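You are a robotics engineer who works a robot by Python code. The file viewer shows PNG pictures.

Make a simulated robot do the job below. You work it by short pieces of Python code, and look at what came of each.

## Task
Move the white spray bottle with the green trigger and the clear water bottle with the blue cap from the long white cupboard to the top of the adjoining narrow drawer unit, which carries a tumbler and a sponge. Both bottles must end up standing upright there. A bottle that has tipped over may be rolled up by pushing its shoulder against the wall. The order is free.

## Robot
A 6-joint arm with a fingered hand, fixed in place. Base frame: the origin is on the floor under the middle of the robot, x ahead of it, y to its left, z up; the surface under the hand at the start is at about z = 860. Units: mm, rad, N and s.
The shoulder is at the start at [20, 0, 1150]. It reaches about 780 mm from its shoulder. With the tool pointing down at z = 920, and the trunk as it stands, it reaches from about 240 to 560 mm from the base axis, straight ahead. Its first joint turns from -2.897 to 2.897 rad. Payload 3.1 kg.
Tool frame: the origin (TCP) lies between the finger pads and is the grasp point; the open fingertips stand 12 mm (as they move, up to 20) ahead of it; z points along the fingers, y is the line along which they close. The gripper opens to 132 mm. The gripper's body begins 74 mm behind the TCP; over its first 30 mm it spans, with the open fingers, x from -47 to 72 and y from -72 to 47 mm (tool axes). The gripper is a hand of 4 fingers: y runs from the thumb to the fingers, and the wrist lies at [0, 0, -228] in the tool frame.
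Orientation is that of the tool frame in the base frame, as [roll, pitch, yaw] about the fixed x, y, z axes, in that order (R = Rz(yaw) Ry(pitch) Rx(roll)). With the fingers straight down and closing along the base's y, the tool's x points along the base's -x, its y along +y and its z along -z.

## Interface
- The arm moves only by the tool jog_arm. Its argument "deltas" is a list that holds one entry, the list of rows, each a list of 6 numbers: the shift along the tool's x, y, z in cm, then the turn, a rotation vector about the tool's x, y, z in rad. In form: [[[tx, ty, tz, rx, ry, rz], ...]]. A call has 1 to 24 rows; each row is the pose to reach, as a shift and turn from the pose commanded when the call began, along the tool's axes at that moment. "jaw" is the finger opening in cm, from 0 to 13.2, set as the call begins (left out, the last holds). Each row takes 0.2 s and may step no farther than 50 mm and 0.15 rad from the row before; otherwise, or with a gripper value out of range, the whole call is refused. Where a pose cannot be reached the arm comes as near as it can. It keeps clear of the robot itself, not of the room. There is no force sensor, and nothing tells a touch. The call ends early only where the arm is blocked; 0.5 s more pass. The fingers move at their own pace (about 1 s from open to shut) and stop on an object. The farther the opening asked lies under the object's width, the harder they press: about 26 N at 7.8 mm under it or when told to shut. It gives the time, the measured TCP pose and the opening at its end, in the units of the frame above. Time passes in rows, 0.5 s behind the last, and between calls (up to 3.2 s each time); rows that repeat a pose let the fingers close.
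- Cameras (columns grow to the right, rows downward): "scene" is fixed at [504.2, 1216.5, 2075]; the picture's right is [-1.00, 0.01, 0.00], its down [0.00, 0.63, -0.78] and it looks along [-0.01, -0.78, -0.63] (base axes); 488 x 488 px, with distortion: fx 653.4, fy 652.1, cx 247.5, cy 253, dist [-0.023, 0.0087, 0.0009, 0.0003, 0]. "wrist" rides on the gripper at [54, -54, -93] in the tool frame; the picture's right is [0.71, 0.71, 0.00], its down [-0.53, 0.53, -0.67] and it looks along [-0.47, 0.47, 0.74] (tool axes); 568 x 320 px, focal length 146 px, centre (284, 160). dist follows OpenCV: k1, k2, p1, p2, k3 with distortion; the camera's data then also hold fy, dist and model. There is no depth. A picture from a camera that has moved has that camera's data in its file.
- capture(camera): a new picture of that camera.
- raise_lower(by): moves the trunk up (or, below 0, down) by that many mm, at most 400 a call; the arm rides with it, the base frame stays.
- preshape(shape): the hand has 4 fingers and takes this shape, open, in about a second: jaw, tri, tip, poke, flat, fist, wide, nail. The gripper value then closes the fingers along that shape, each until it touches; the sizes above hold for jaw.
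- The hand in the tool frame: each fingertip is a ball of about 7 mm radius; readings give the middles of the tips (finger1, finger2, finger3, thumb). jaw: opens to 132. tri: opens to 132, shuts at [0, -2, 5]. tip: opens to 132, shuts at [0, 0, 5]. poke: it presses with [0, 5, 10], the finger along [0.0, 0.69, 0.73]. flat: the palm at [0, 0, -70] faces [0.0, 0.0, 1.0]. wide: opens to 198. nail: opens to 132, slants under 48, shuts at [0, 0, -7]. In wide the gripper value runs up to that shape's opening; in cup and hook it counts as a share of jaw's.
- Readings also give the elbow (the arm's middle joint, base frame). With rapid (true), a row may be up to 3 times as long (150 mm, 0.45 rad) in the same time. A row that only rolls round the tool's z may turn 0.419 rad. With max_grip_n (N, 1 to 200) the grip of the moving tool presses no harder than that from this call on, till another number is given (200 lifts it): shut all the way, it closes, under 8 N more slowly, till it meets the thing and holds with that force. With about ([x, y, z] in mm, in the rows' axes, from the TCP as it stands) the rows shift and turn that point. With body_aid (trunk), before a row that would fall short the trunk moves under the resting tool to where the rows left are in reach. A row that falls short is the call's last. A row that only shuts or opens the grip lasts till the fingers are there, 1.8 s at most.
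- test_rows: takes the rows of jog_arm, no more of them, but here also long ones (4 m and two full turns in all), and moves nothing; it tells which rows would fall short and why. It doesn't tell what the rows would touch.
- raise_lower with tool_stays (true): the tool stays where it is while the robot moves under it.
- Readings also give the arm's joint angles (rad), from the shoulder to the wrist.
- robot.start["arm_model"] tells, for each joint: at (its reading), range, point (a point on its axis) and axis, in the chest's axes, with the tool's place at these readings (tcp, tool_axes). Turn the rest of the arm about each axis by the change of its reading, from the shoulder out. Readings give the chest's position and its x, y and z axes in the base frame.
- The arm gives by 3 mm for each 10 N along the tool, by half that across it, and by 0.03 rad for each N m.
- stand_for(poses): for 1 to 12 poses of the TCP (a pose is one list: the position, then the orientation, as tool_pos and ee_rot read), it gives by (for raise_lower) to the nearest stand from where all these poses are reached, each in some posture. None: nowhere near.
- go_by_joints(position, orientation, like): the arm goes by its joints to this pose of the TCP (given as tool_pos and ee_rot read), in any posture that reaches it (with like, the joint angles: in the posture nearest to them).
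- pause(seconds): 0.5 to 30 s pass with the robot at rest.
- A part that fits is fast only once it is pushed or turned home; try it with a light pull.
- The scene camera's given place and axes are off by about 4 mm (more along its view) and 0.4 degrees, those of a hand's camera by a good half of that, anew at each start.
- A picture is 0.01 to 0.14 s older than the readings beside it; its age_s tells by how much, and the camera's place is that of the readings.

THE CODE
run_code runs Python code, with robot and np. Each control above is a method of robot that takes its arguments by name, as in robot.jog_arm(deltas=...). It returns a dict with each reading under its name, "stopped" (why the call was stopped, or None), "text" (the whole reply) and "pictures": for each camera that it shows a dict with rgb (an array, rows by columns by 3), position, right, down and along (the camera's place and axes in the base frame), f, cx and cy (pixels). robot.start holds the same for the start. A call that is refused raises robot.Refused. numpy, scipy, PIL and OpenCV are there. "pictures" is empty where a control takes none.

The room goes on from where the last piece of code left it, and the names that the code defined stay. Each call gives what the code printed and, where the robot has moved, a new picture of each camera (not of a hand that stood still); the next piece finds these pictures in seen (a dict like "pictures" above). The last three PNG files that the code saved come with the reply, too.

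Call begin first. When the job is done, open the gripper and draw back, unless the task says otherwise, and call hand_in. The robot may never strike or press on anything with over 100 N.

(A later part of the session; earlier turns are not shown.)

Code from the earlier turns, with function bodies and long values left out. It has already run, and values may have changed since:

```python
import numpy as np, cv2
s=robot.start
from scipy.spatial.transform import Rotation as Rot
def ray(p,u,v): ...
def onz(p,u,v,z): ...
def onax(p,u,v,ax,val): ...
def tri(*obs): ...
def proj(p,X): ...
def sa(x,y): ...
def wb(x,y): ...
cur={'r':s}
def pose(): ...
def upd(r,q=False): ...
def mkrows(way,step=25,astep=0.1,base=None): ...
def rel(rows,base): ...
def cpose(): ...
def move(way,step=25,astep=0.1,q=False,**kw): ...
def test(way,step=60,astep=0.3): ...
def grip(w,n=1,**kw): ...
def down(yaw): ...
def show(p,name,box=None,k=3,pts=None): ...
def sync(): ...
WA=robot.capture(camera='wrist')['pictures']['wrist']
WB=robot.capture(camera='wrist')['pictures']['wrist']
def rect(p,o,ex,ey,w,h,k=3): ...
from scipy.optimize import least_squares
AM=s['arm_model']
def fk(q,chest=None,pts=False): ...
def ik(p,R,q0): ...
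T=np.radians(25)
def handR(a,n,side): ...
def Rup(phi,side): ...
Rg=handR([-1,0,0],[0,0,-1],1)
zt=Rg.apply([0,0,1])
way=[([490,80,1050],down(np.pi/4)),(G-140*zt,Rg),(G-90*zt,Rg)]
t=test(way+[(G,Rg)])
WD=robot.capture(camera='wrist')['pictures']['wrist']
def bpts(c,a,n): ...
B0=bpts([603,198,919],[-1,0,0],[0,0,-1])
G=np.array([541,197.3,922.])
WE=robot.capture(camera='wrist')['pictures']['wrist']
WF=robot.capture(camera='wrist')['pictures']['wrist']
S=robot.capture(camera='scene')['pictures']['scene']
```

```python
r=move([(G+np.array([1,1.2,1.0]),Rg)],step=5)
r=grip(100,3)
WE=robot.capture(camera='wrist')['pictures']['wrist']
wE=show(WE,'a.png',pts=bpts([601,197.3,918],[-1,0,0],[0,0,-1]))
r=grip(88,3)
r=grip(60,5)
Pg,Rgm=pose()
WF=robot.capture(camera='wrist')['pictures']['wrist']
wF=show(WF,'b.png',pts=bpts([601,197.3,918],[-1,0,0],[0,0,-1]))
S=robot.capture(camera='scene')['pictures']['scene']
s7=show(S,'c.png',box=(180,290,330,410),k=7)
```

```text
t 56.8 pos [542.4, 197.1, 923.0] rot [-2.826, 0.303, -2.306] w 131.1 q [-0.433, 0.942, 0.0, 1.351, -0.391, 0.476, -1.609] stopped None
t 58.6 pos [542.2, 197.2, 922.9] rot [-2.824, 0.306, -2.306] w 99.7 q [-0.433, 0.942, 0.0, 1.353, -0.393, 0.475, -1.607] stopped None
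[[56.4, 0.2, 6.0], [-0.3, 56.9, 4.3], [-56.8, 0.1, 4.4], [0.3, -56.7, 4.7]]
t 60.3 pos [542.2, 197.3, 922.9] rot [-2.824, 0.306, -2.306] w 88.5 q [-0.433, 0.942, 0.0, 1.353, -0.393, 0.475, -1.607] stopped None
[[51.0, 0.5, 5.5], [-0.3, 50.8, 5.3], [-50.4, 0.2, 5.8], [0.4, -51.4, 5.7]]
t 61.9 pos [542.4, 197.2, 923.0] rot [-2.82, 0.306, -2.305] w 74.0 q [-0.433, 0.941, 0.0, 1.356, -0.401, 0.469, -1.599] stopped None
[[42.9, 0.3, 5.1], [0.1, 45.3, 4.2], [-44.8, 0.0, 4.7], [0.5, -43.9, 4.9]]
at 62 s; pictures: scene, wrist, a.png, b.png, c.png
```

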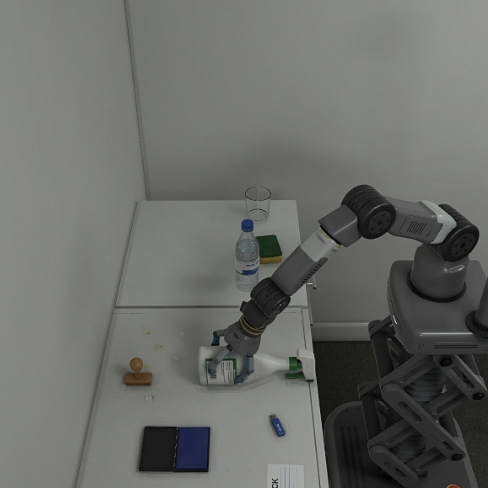

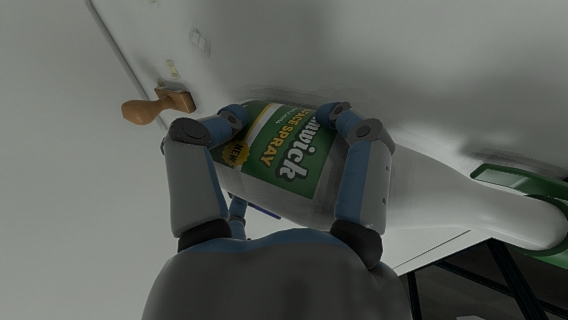

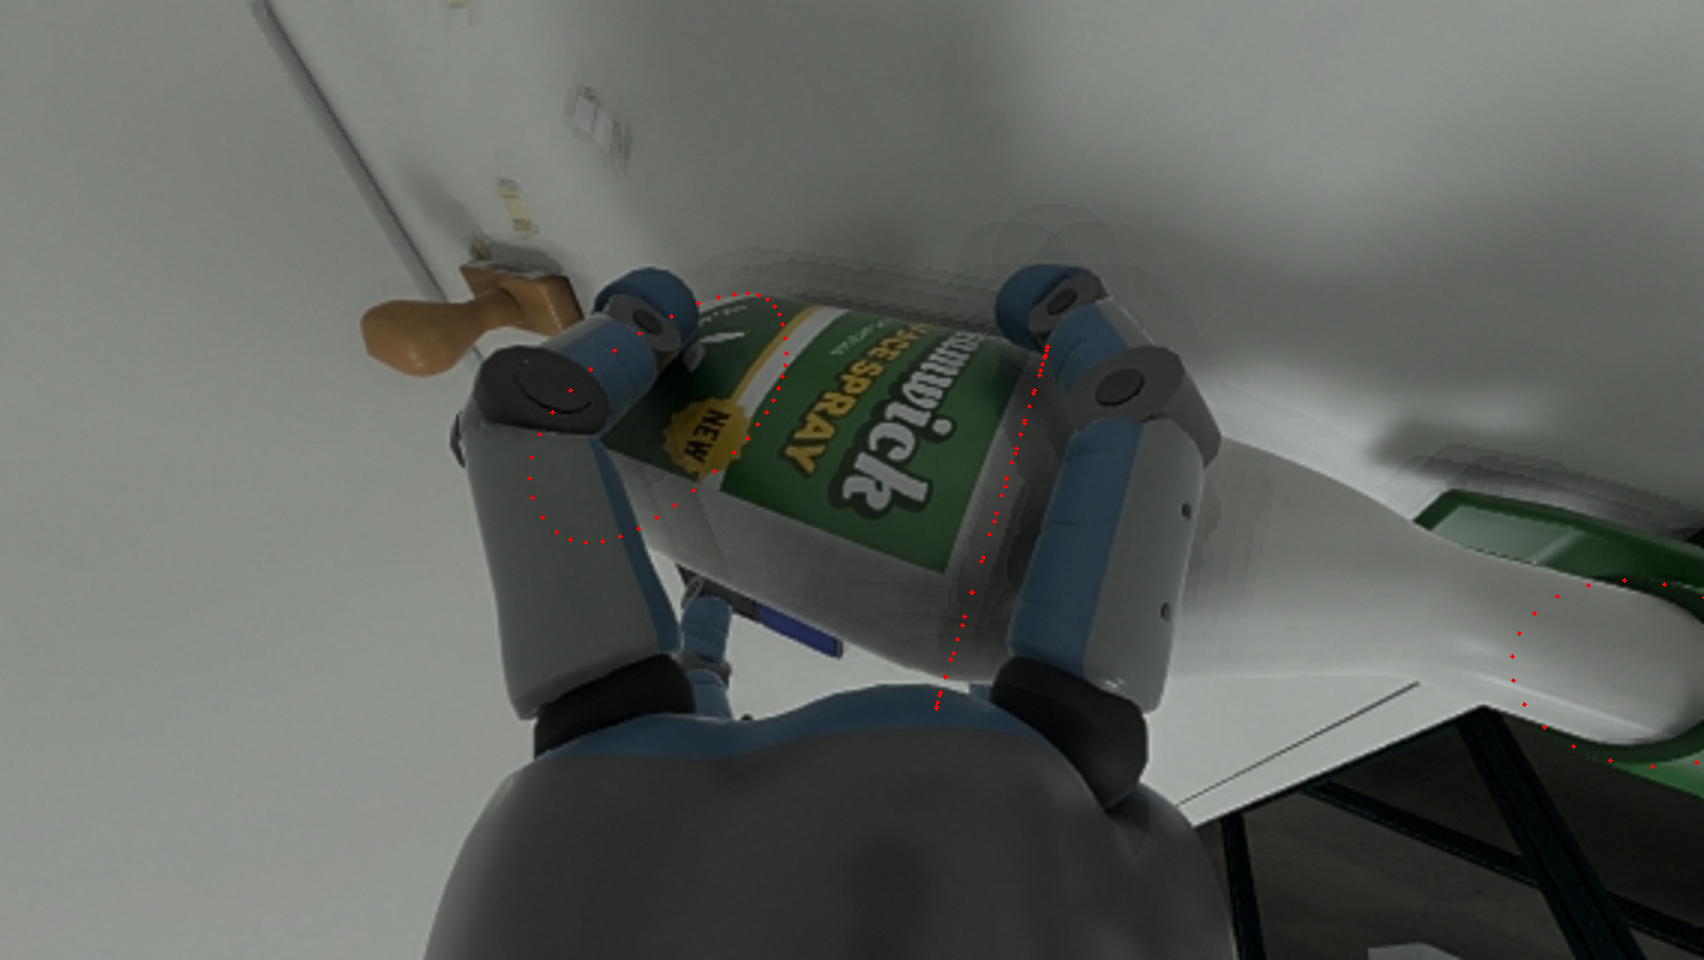

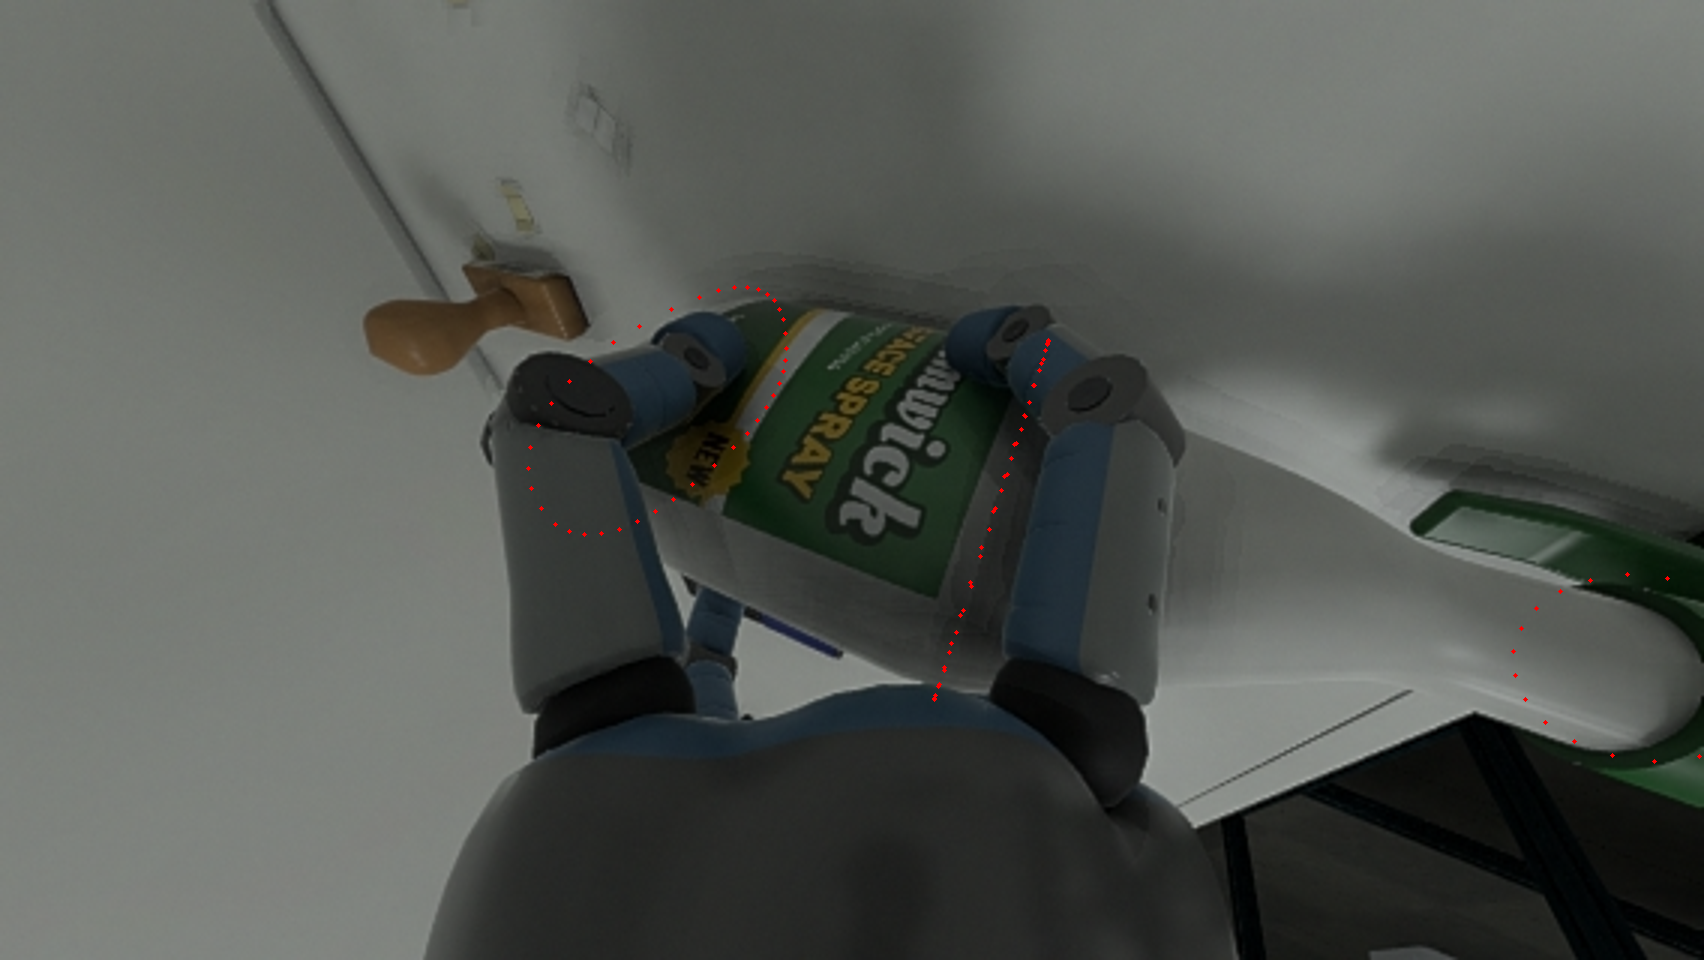

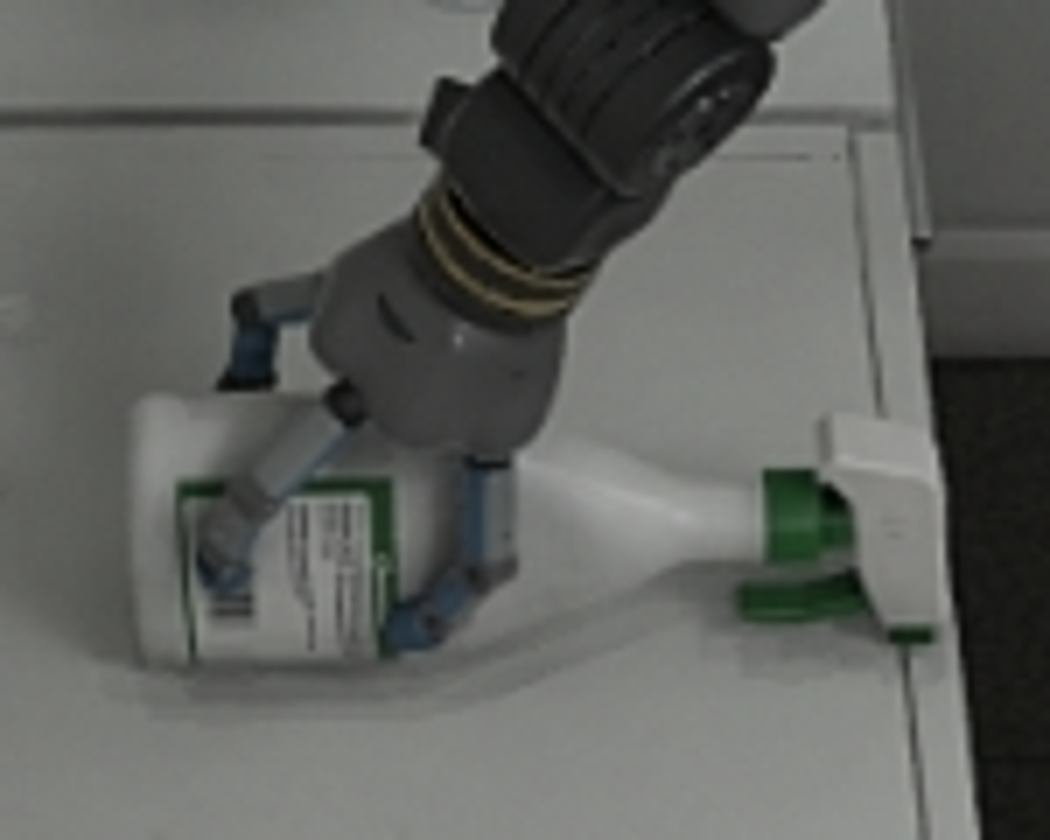

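```python
r=grip(20,3)
WF=robot.capture(camera='wrist')['pictures']['wrist']
wF=show(WF,'a.png')
p0,_=cpose()
r=move([(p0+[0,0,20],Rg)],step=4)
print(r['fingertips'])
WG=robot.capture(camera='wrist')['pictures']['wrist']
wG=show(WG,'b.png')
S=robot.capture(camera='scene')['pictures']['scene']
s7=show(S,'c.png',box=(180,290,330,410),k=7)
```

```text
t 62.7 pos [542.4, 197.2, 923.0] rot [-2.82, 0.306, -2.305] w 74.0 q [-0.435, 0.941, 0.0, 1.356, -0.401, 0.469, -1.599] stopped None
[[42.9, 0.3, 5.1], [0.1, 45.3, 4.2], [-44.8, 0.0, 4.7], [0.5, -43.9, 4.9]]
t 64.2 pos [541.5, 197.1, 942.1] rot [-2.818, 0.309, -2.304] w 74.0 q [-0.435, 0.894, 0.0, 1.368, -0.379, 0.501, -1.625] stopped None
[[42.9, 0.3, 5.1], [0.1, 45.3, 4.2], [-44.8, 0.0, 4.7], [0.5, -43.9, 4.9]]
at 64 s; pictures: scene, wrist, a.png, b.png, c.png
```

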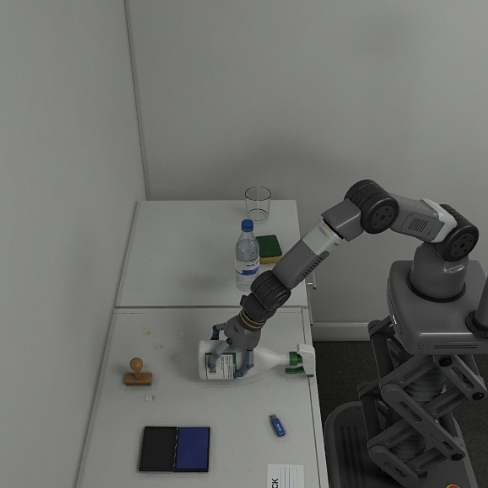

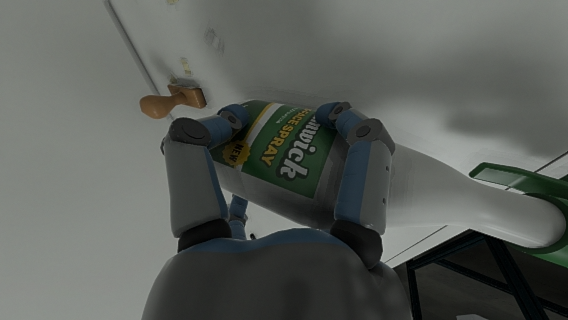

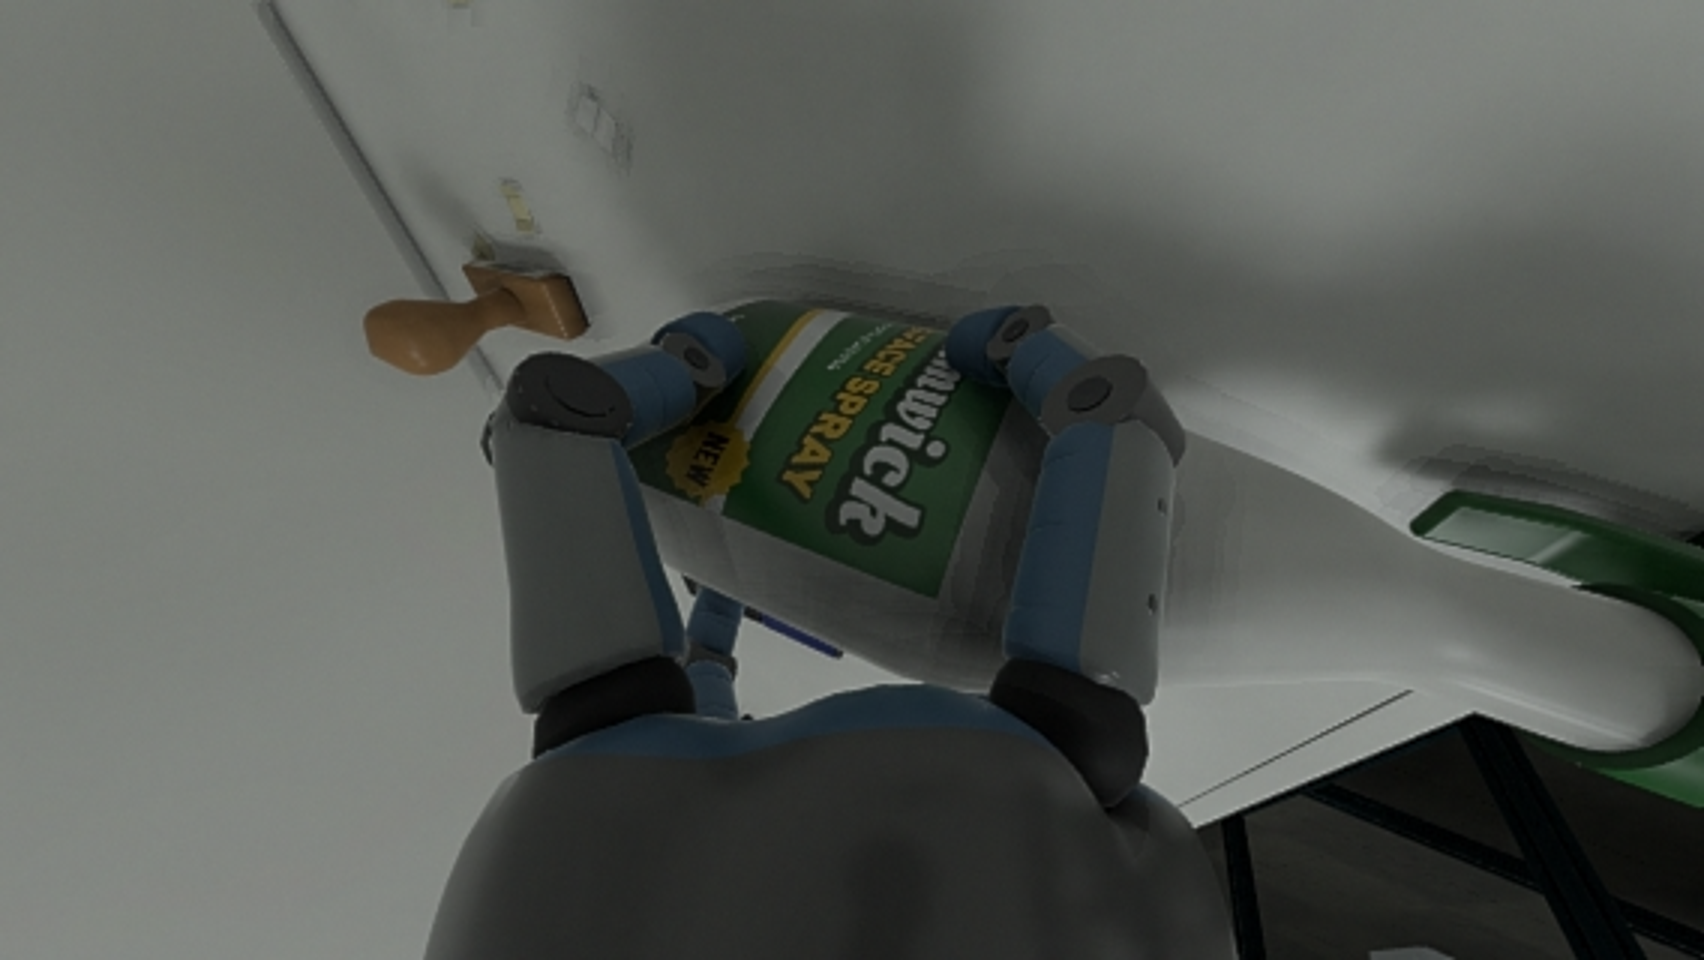

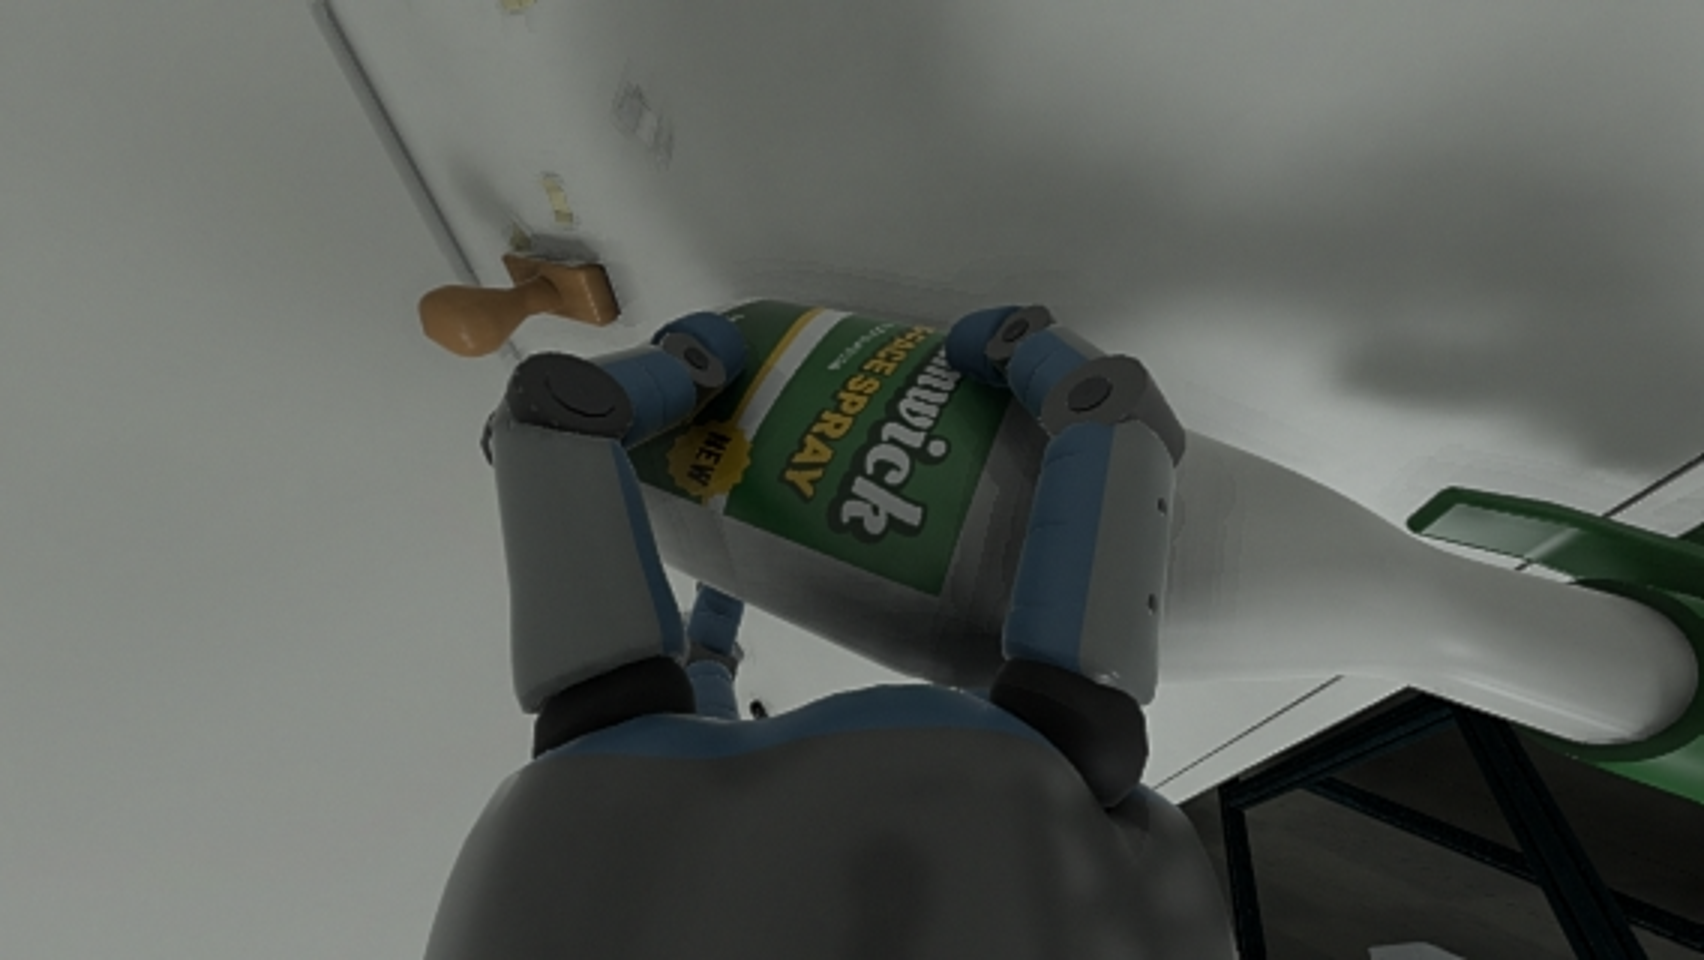

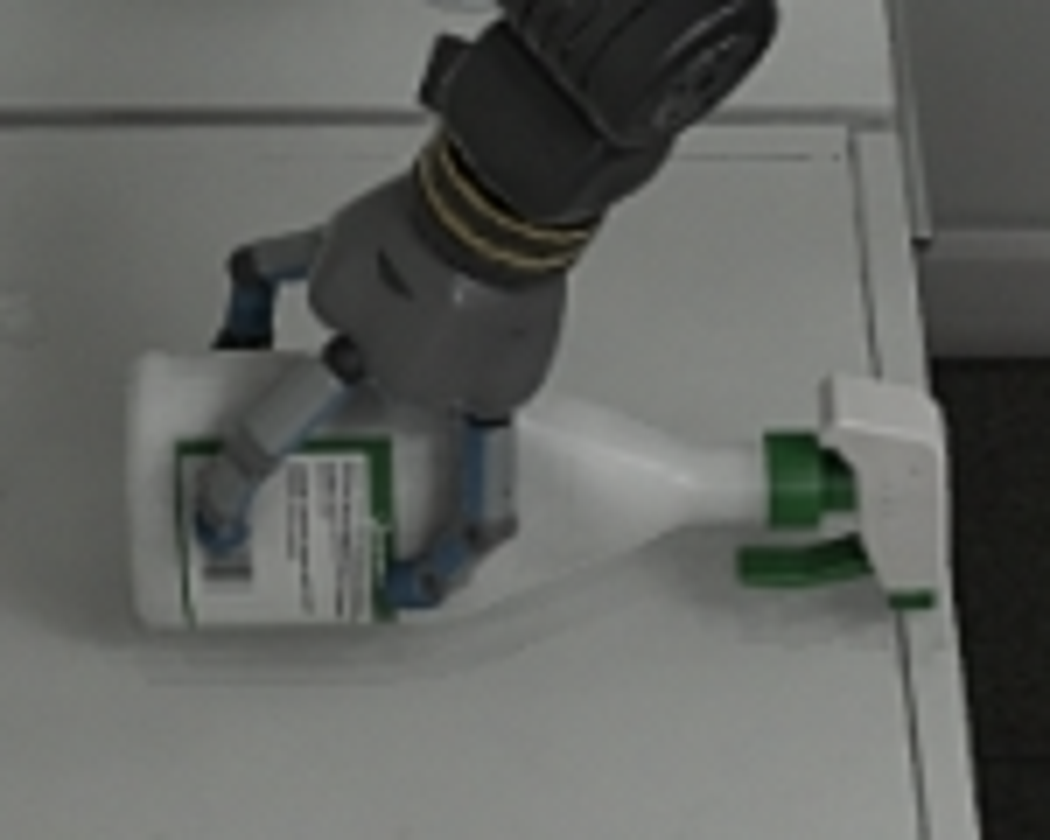

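```python
Rz=lambda a:Rot.from_rotvec([0,0,a])
way=[([535,190,1000],Rg),([520,170,1050],Rg),([520,170,1050],Rg*Rz(np.pi/2)),([520,170,1050],Rg*Rz(np.pi*0.999))]
t=test(way)
if t['text'].startswith('every'):
    r=move(way[:2],step=10)
    r=move(way[2:],astep=0.09)
    print(r['fingertips'])
WH=robot.capture(camera='wrist')['pictures']['wrist']
wH=show(WH,'b.png')
S=robot.capture(camera='scene')['pictures']['scene']
s7=show(S,'c.png',box=(130,200,330,400),k=5)
```

```text
every row is in reach
fingertips at the last pose, as now bent (base frame): [[548.0, 199.0, 1058.0], [550.0, 137.0, 1058.0], [492.0, 137.0, 1031.0], [492.0, 200.0, 1032.0]]
t 67.1 pos [518.8, 169.4, 1049.1] rot [-2.819, 0.309, -2.302] w 73.9 q [-0.396, 0.588, 0.0, 1.494, -0.269, 0.661, -1.782] stopped None
t 75.4 pos [519.2, 169.5, 1049.6] rot [2.822, -0.312, 0.842] w 73.5 q [-0.394, 0.586, 0.0, 1.496, -0.262, 0.658, 1.349] stopped None
[[42.9, 0.3, 5.1], [-0.1, 44.0, 4.7], [-44.0, 0.4, 4.9], [0.5, -43.9, 4.9]]
at 75 s; pictures: scene, wrist, b.png, c.png
```

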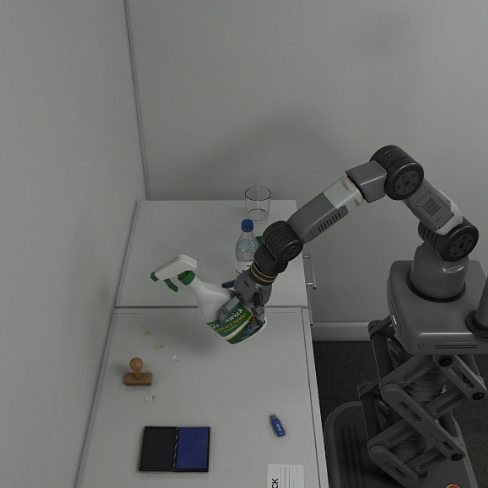

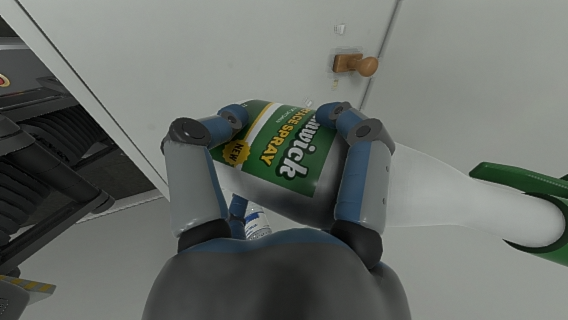

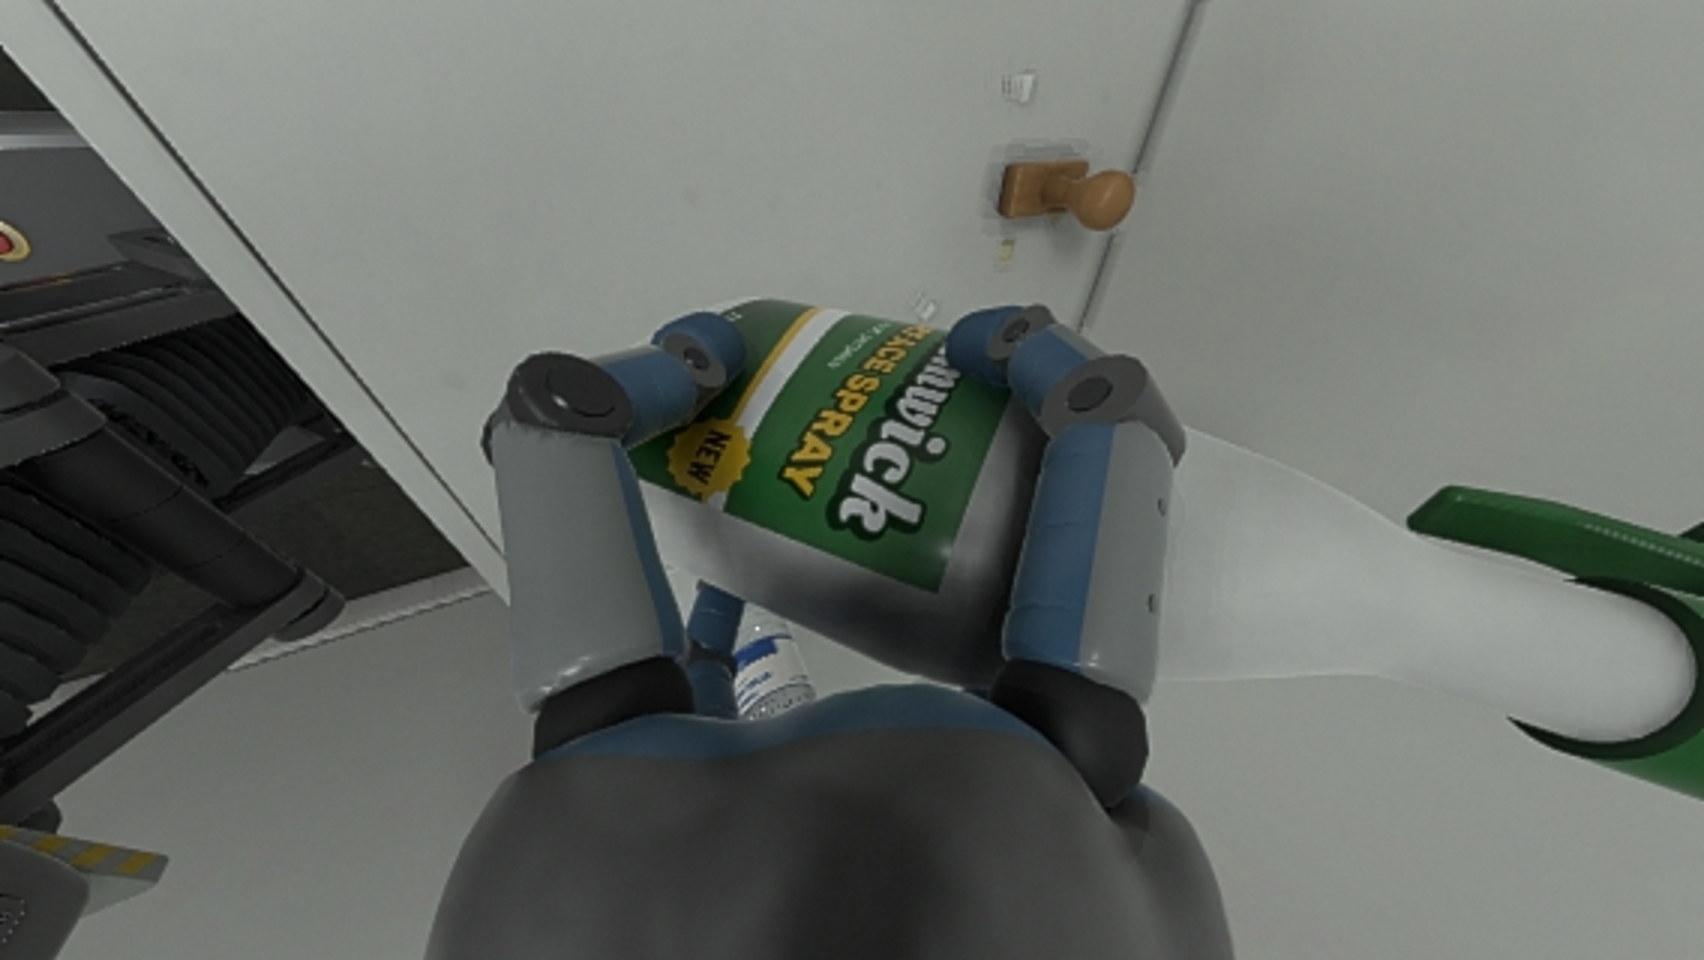

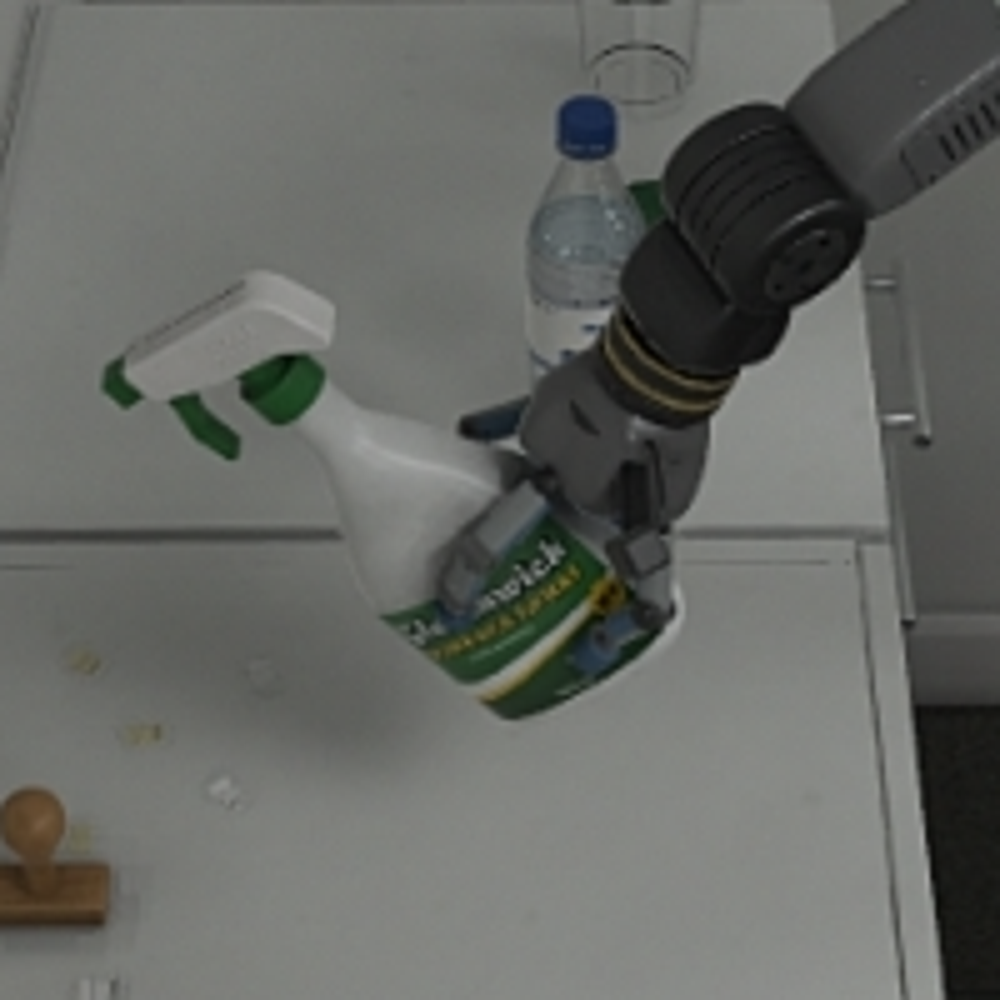

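```python
way=[([590,170,1130],Rup(0.55,1)),([610,60,1190],Rup(0.38,1)),([615,-150,1190],Rup(0.05,1)),([604,-336,1190],Rup(-0.17,1)),([604,-336,960],Rup(-0.17,1))]
q1=np.array(cur['r']['joint angles'])
for p,R in mkrows(way,45,0.15,cpose()):
    q1,e=ik(p,R,q1);P=fk(q1,pts=True)[2]
    print(p.round(),q1,round(e,3),'wrist',P[5].round(),'elbow',P[3].round())
t=test(way)
```

```text
[ 532.  170. 1063.] [-0.374  0.546  0.     1.563 -0.26   0.509  1.269] 0.0 wrist [ 413.  154. 1258.] elbow [ 181.   63. 1367.]
[ 543.  170. 1077.] [-0.342  0.506  0.     1.639 -0.198  0.338  1.123] 0.0 wrist [ 406.  137. 1256.] elbow [ 175.   55. 1374.]
[ 555.  170. 1090.] [-0.302  0.482  0.     1.696  0.086  0.179  0.752] 0.0 wrist [ 402.  119. 1251.] elbow [ 172.   47. 1378.]
[ 567.  170. 1103.] [-0.256  0.477  0.     1.733  1.283  0.12  -0.533] 0.0 wrist [ 402.  100. 1244.] elbow [ 173.   40. 1378.]
[ 578.  170. 1117.] [-0.207  0.49   0.     1.747  1.966  0.249 -1.305] 0.0 wrist [ 406.   81. 1236.] elbow [ 177.   33. 1376.]
[ 590.  170. 1130.] [-0.156  0.523  0.     1.733  2.095  0.413 -1.524] 0.0 wrist [ 414.   62. 1226.] elbow [ 186.   26. 1371.]
[ 597.  133. 1150.] [-0.089  0.478  0.     1.723  1.966  0.396 -1.39 ] 0.0 wrist [ 415.   36. 1246.] elbow [ 177.   14. 1378.]
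[ 603.   97. 1170.] [-0.023  0.445  0.     1.695  1.812  0.384 -1.229] 0.0 wrist [ 416.    9. 1266.] elbow [ 170.    4. 1383.]
[ 610.   60. 1190.] [ 0.043  0.423  0.     1.648  1.638  0.381 -1.047] 0.0 wrist [ 418.  -17. 1286.] elbow [ 165.   -6. 1386.]
[ 611.   18. 1190.] [ 0.117  0.419  0.     1.655  1.639  0.388 -1.052] 0.0 wrist [ 415.  -46. 1286.] elbow [ 163.  -16. 1387.]
[ 612.  -24. 1190.] [ 0.19   0.424  0.     1.646  1.627  0.394 -1.043] 0.0 wrist [ 412.  -75. 1286.] elbow [ 163.  -27. 1386.]
[ 613.  -66. 1190.] [ 0.261  0.44   0.     1.622  1.602  0.399 -1.019] 0.0 wrist [ 410. -103. 1286.] elbow [ 164.  -38. 1384.]
[ 614. -108. 1190.] [ 0.329  0.465  0.     1.581  1.566  0.4   -0.98 ] 0.0 wrist [ 409. -132. 1286.] elbow [ 167.  -49. 1380.]
[ 615. -150. 1190.] [ 0.394  0.5    0.     1.525  1.516  0.399 -0.925] 0.0 wrist [ 409. -160. 1286.] elbow [ 171.  -62. 1375.]
[ 613. -187. 1190.] [ 0.456  0.534  0.     1.469  1.461  0.418 -0.874] 0.0 wrist [ 406. -188. 1286.] elbow [ 173.  -74. 1369.]
[ 611. -224. 1190.] [ 0.516  0.576  0.     1.399  1.398  0.436 -0.812] 0.0 wrist [ 404. -217. 1286.] elbow [ 176.  -88. 1362.]
[ 608. -262. 1190.] [ 0.572  0.627  0.     1.312  1.325  0.454 -0.736] 0.0 wrist [ 403. -245. 1286.] elbow [ 180. -102. 1352.]
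[ 606. -299. 1190.] [ 0.624  0.689  0.     1.205  1.24   0.475 -0.644] 0.0 wrist [ 401. -273. 1286.] elbow [ 185. -117. 1340.]
[ 604. -336. 1190.] [ 0.672  0.763  0.     1.073  1.14   0.5   -0.533] 0.0 wrist [ 400. -301. 1286.] elbow [ 189. -133. 1325.]
[ 604. -336. 1152.] [ 0.672  0.799  0.     1.151  1.348  0.463 -0.768] 0.0 wrist [ 400. -301. 1248.] elbow [ 194. -137. 1317.]
[ 604. -336. 1113.] [ 0.673  0.851  0.     1.202  1.556  0.451 -0.999] 0.0 wrist [ 400. -301. 1210.] elbow [ 201. -142. 1305.]
[ 604. -336. 1075.] [ 0.673  0.918  0.     1.227  1.743  0.458 -1.207] 0.0 wrist [ 400. -301. 1171.] elbow [ 208. -148. 1290.]
[ 604. -336. 1037.] [ 0.673  0.996  0.     1.229  1.896  0.478 -1.379] 0.0 wrist [ 400. -301. 1133.] elbow [ 216. -155. 1271.]
[ 604. -336.  998.] [ 0.673  1.086  0.     1.207  2.014  0.504 -1.512] 0.0 wrist [ 400. -301. 1095.] elbow [ 224. -161. 1248.]
[ 604. -336.  960.] [ 0.673  1.186  0.     1.16   2.097  0.529 -1.608] 0.0 wrist [ 400. -301. 1056.] elbow [ 231. -166. 1221.]
every row is in reach
fingertips at the last pose, as now bent (base frame): [[627.0, -309.0, 983.0], [617.0, -370.0, 983.0], [591.0, -365.0, 927.0], [601.0, -304.0, 927.0]]
at 75 s; pictures: scene, wrist
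```

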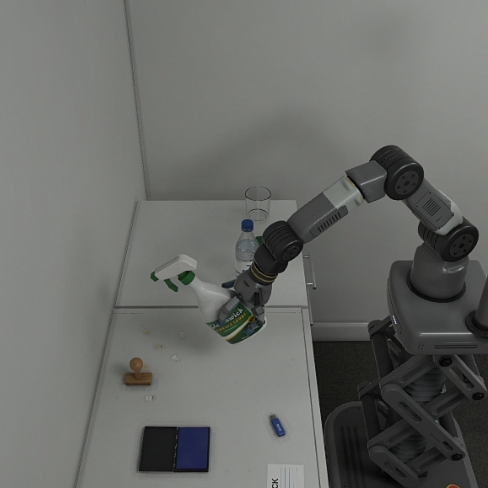

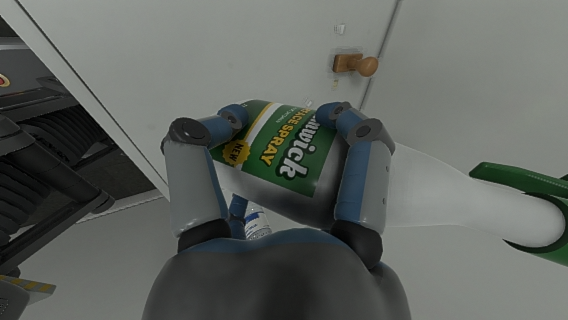

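```python
Rc=cpose()[1]
way=[([530,170,1110],Rz(0.7)*Rc),([590,170,1170],Rup(0.6,1))]
q1=np.array(cur['r']['joint angles']);mn=9
for p,R in mkrows(way,45,0.15,cpose()):
    q1,e=ik(p,R,q1);mn=min(mn,abs(q1[5]))
    print(p.round(),q1,round(e,3))
t=test(way)
if t['text'].startswith('every') and mn>0.25:
    r=move(way,step=12,astep=0.05)
    print(r['fingertips'])
WH=robot.capture(camera='wrist')['pictures']['wrist']
wH=show(WH,'b.png')
S=robot.capture(camera='scene')['pictures']['scene']
s7=show(S,'c.png',box=(130,150,330,350),k=5)
```

```text
[ 522.  170. 1062.] [-0.369  0.577  0.     1.467 -0.154  0.678  1.11 ] 0.0
[ 524.  170. 1074.] [-0.336  0.562  0.     1.445 -0.038  0.699  0.862] 0.0
[ 526.  170. 1086.] [-0.304  0.557  0.     1.408  0.071  0.745  0.624] 0.0
[ 528.  170. 1098.] [-0.272  0.564  0.     1.352  0.165  0.813  0.406] 0.0
[ 530.  170. 1110.] [-0.243  0.582  0.     1.277  0.239  0.902  0.213] 0.0
[ 542.  170. 1122.] [-0.215  0.526  0.     1.382  0.363  0.741  0.108] 0.0
[ 554.  170. 1134.] [-0.189  0.486  0.     1.474  0.548  0.593 -0.058] 0.0
[ 566.  170. 1146.] [-0.166  0.462  0.     1.551  0.837  0.474 -0.326] 0.0
[ 578.  170. 1158.] [-0.147  0.456  0.     1.614  1.26   0.409 -0.726] 0.0
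[ 590.  170. 1170.] [-0.133  0.467  0.     1.658  1.731  0.426 -1.172] 0.0
every row is in reach
fingertips at the last pose, as now bent (base frame): [[585.0, 203.0, 1195.0], [620.0, 153.0, 1196.0], [599.0, 138.0, 1139.0], [563.0, 189.0, 1139.0]]
t 82.9 pos [587.5, 167.9, 1170.2] rot [2.15, -0.697, 1.774] w 73.4 q [-0.124, 0.457, 0.0, 1.67, 1.744, 0.438, -1.187] stopped None
[[42.9, 0.3, 5.1], [-0.1, 44.0, 4.7], [-44.0, 0.4, 4.9], [0.5, -43.9, 4.9]]
at 83 s; pictures: scene, wrist, b.png, c.png
```

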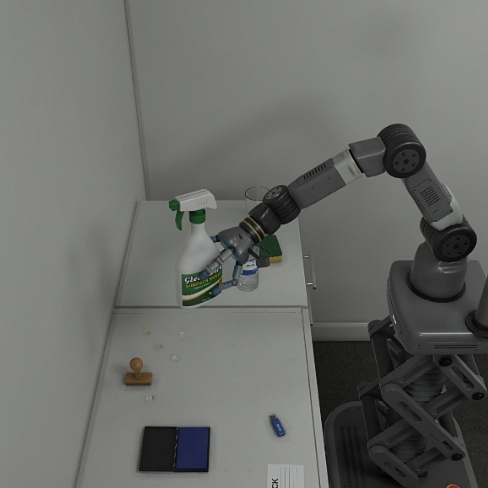

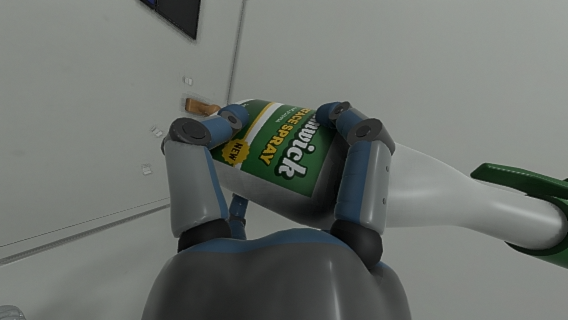

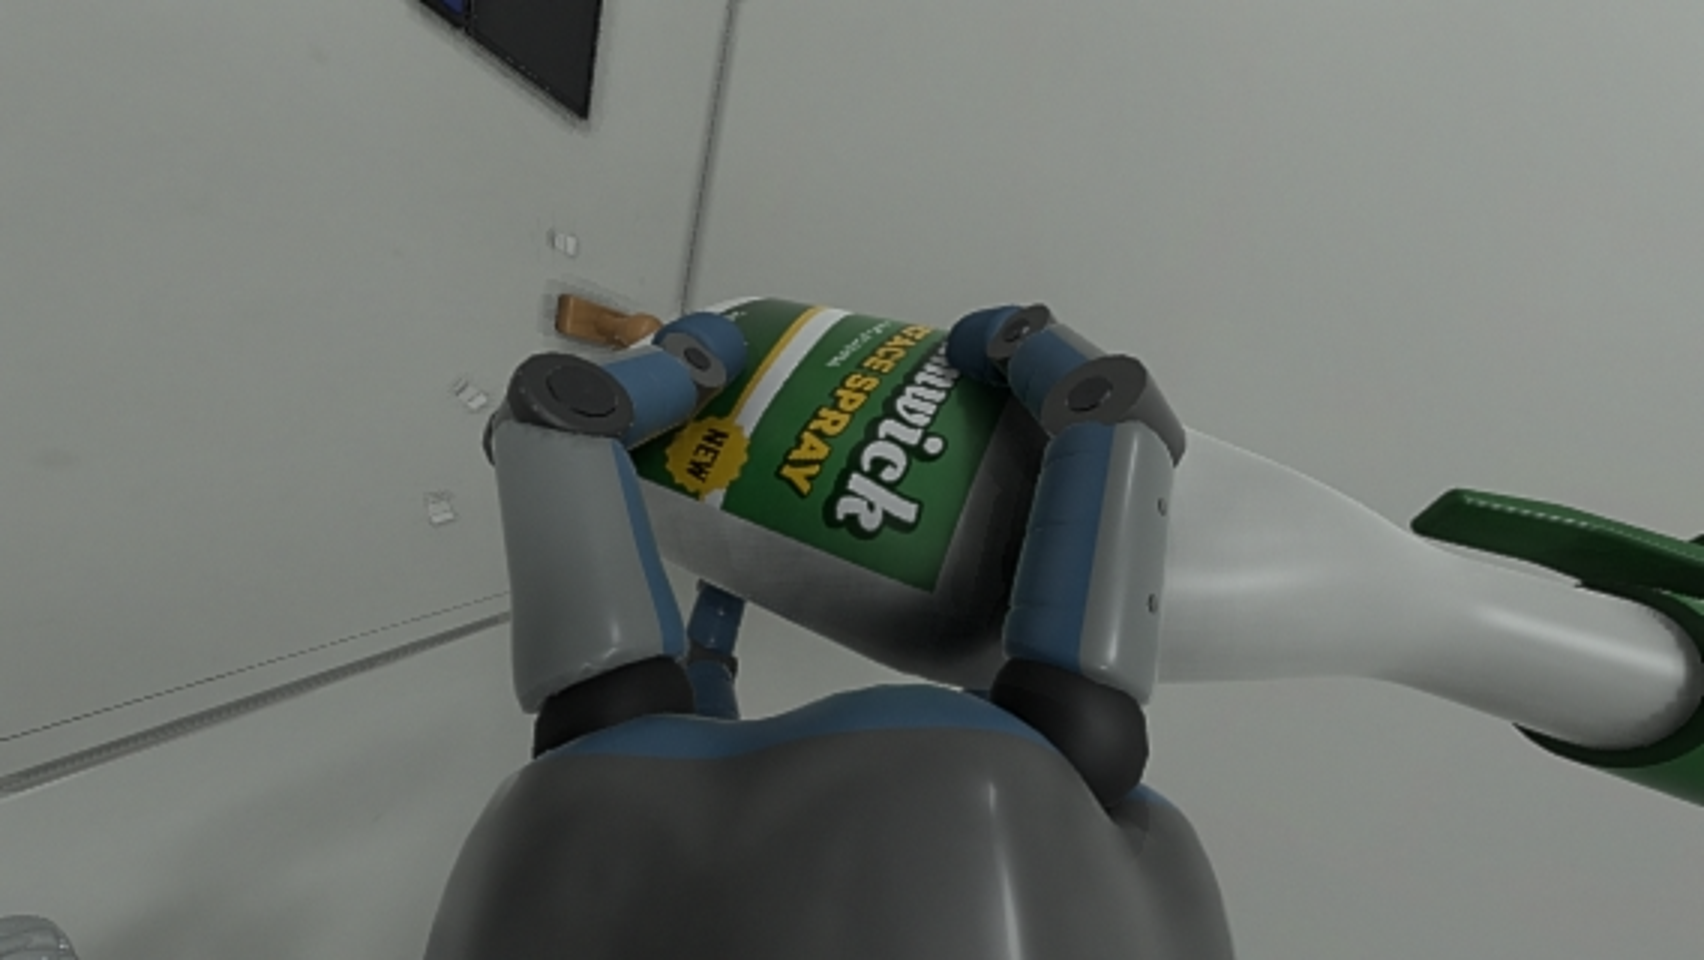

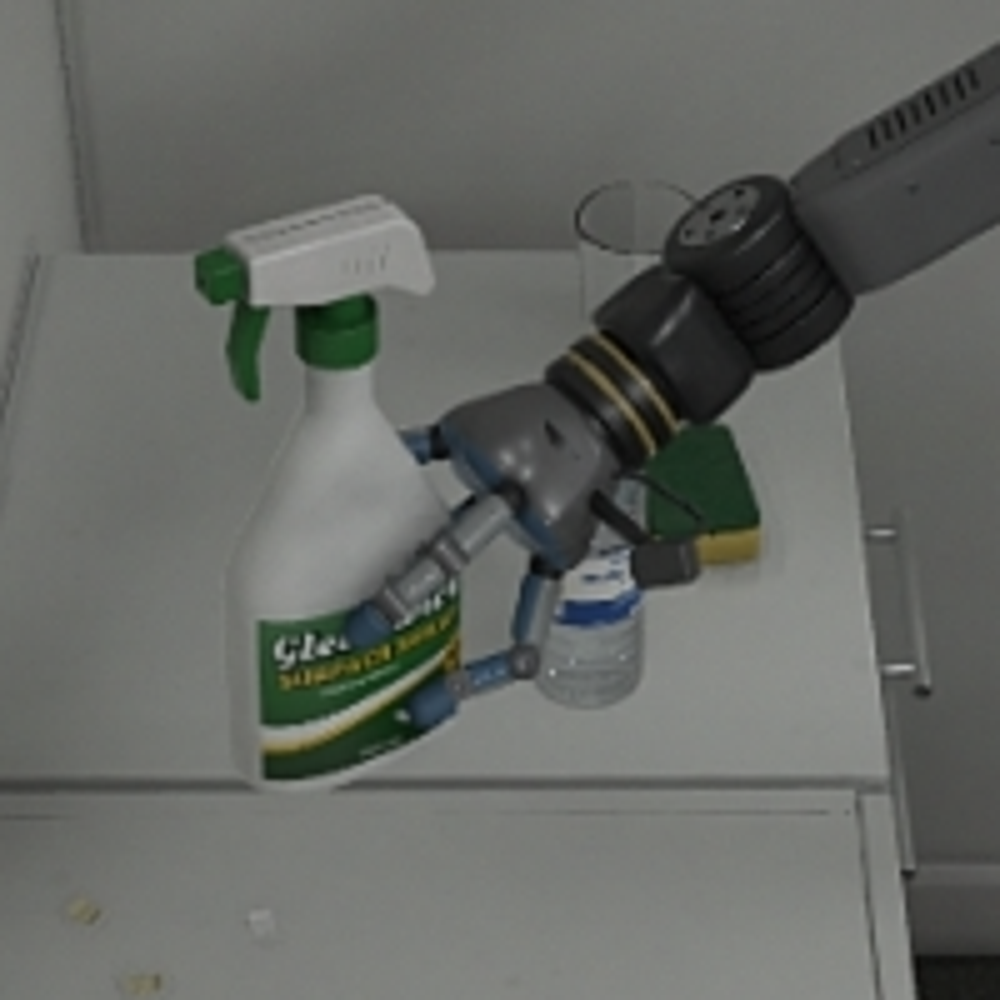

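```python
PH=-0.17
way=[([610,60,1180],Rup(0.40,1)),([615,-150,1180],Rup(0.07,1)),([604,-336,1180],Rup(PH,1)),([604,-336,1000],Rup(PH,1))]
t=test(way)
if t['text'].startswith('every'):
    r=move(way[:3],step=18,astep=0.05)
    r=move(way[3:],step=14)
    print(r['fingertips'])
WH=robot.capture(camera='wrist')['pictures']['wrist']
wH=show(WH,'b.png')
S=robot.capture(camera='scene')['pictures']['scene']
s7=show(S,'c.png',box=(150,110,350,310),k=5)
```

```text
every row is in reach
fingertips at the last pose, as now bent (base frame): [[626.0, -310.0, 1023.0], [616.0, -370.0, 1023.0], [591.0, -366.0, 966.0], [601.0, -304.0, 967.0]]
t 90.8 pos [602.7, -338.0, 1176.3] rot [2.151, -0.705, 1.004] w 73.2 q [0.679, 0.773, 0.0, 1.105, 1.23, 0.496, -0.625] stopped None
t 93.9 pos [603.9, -337.1, 994.8] rot [2.151, -0.705, 1.004] w 73.2 q [0.675, 1.091, 0.0, 1.204, 2.018, 0.517, -1.511] stopped None
[[42.9, 0.3, 5.1], [-0.1, 44.0, 4.7], [-44.0, 0.4, 4.9], [0.5, -43.9, 4.9]]
at 94 s; pictures: scene, wrist, b.png, c.png
```

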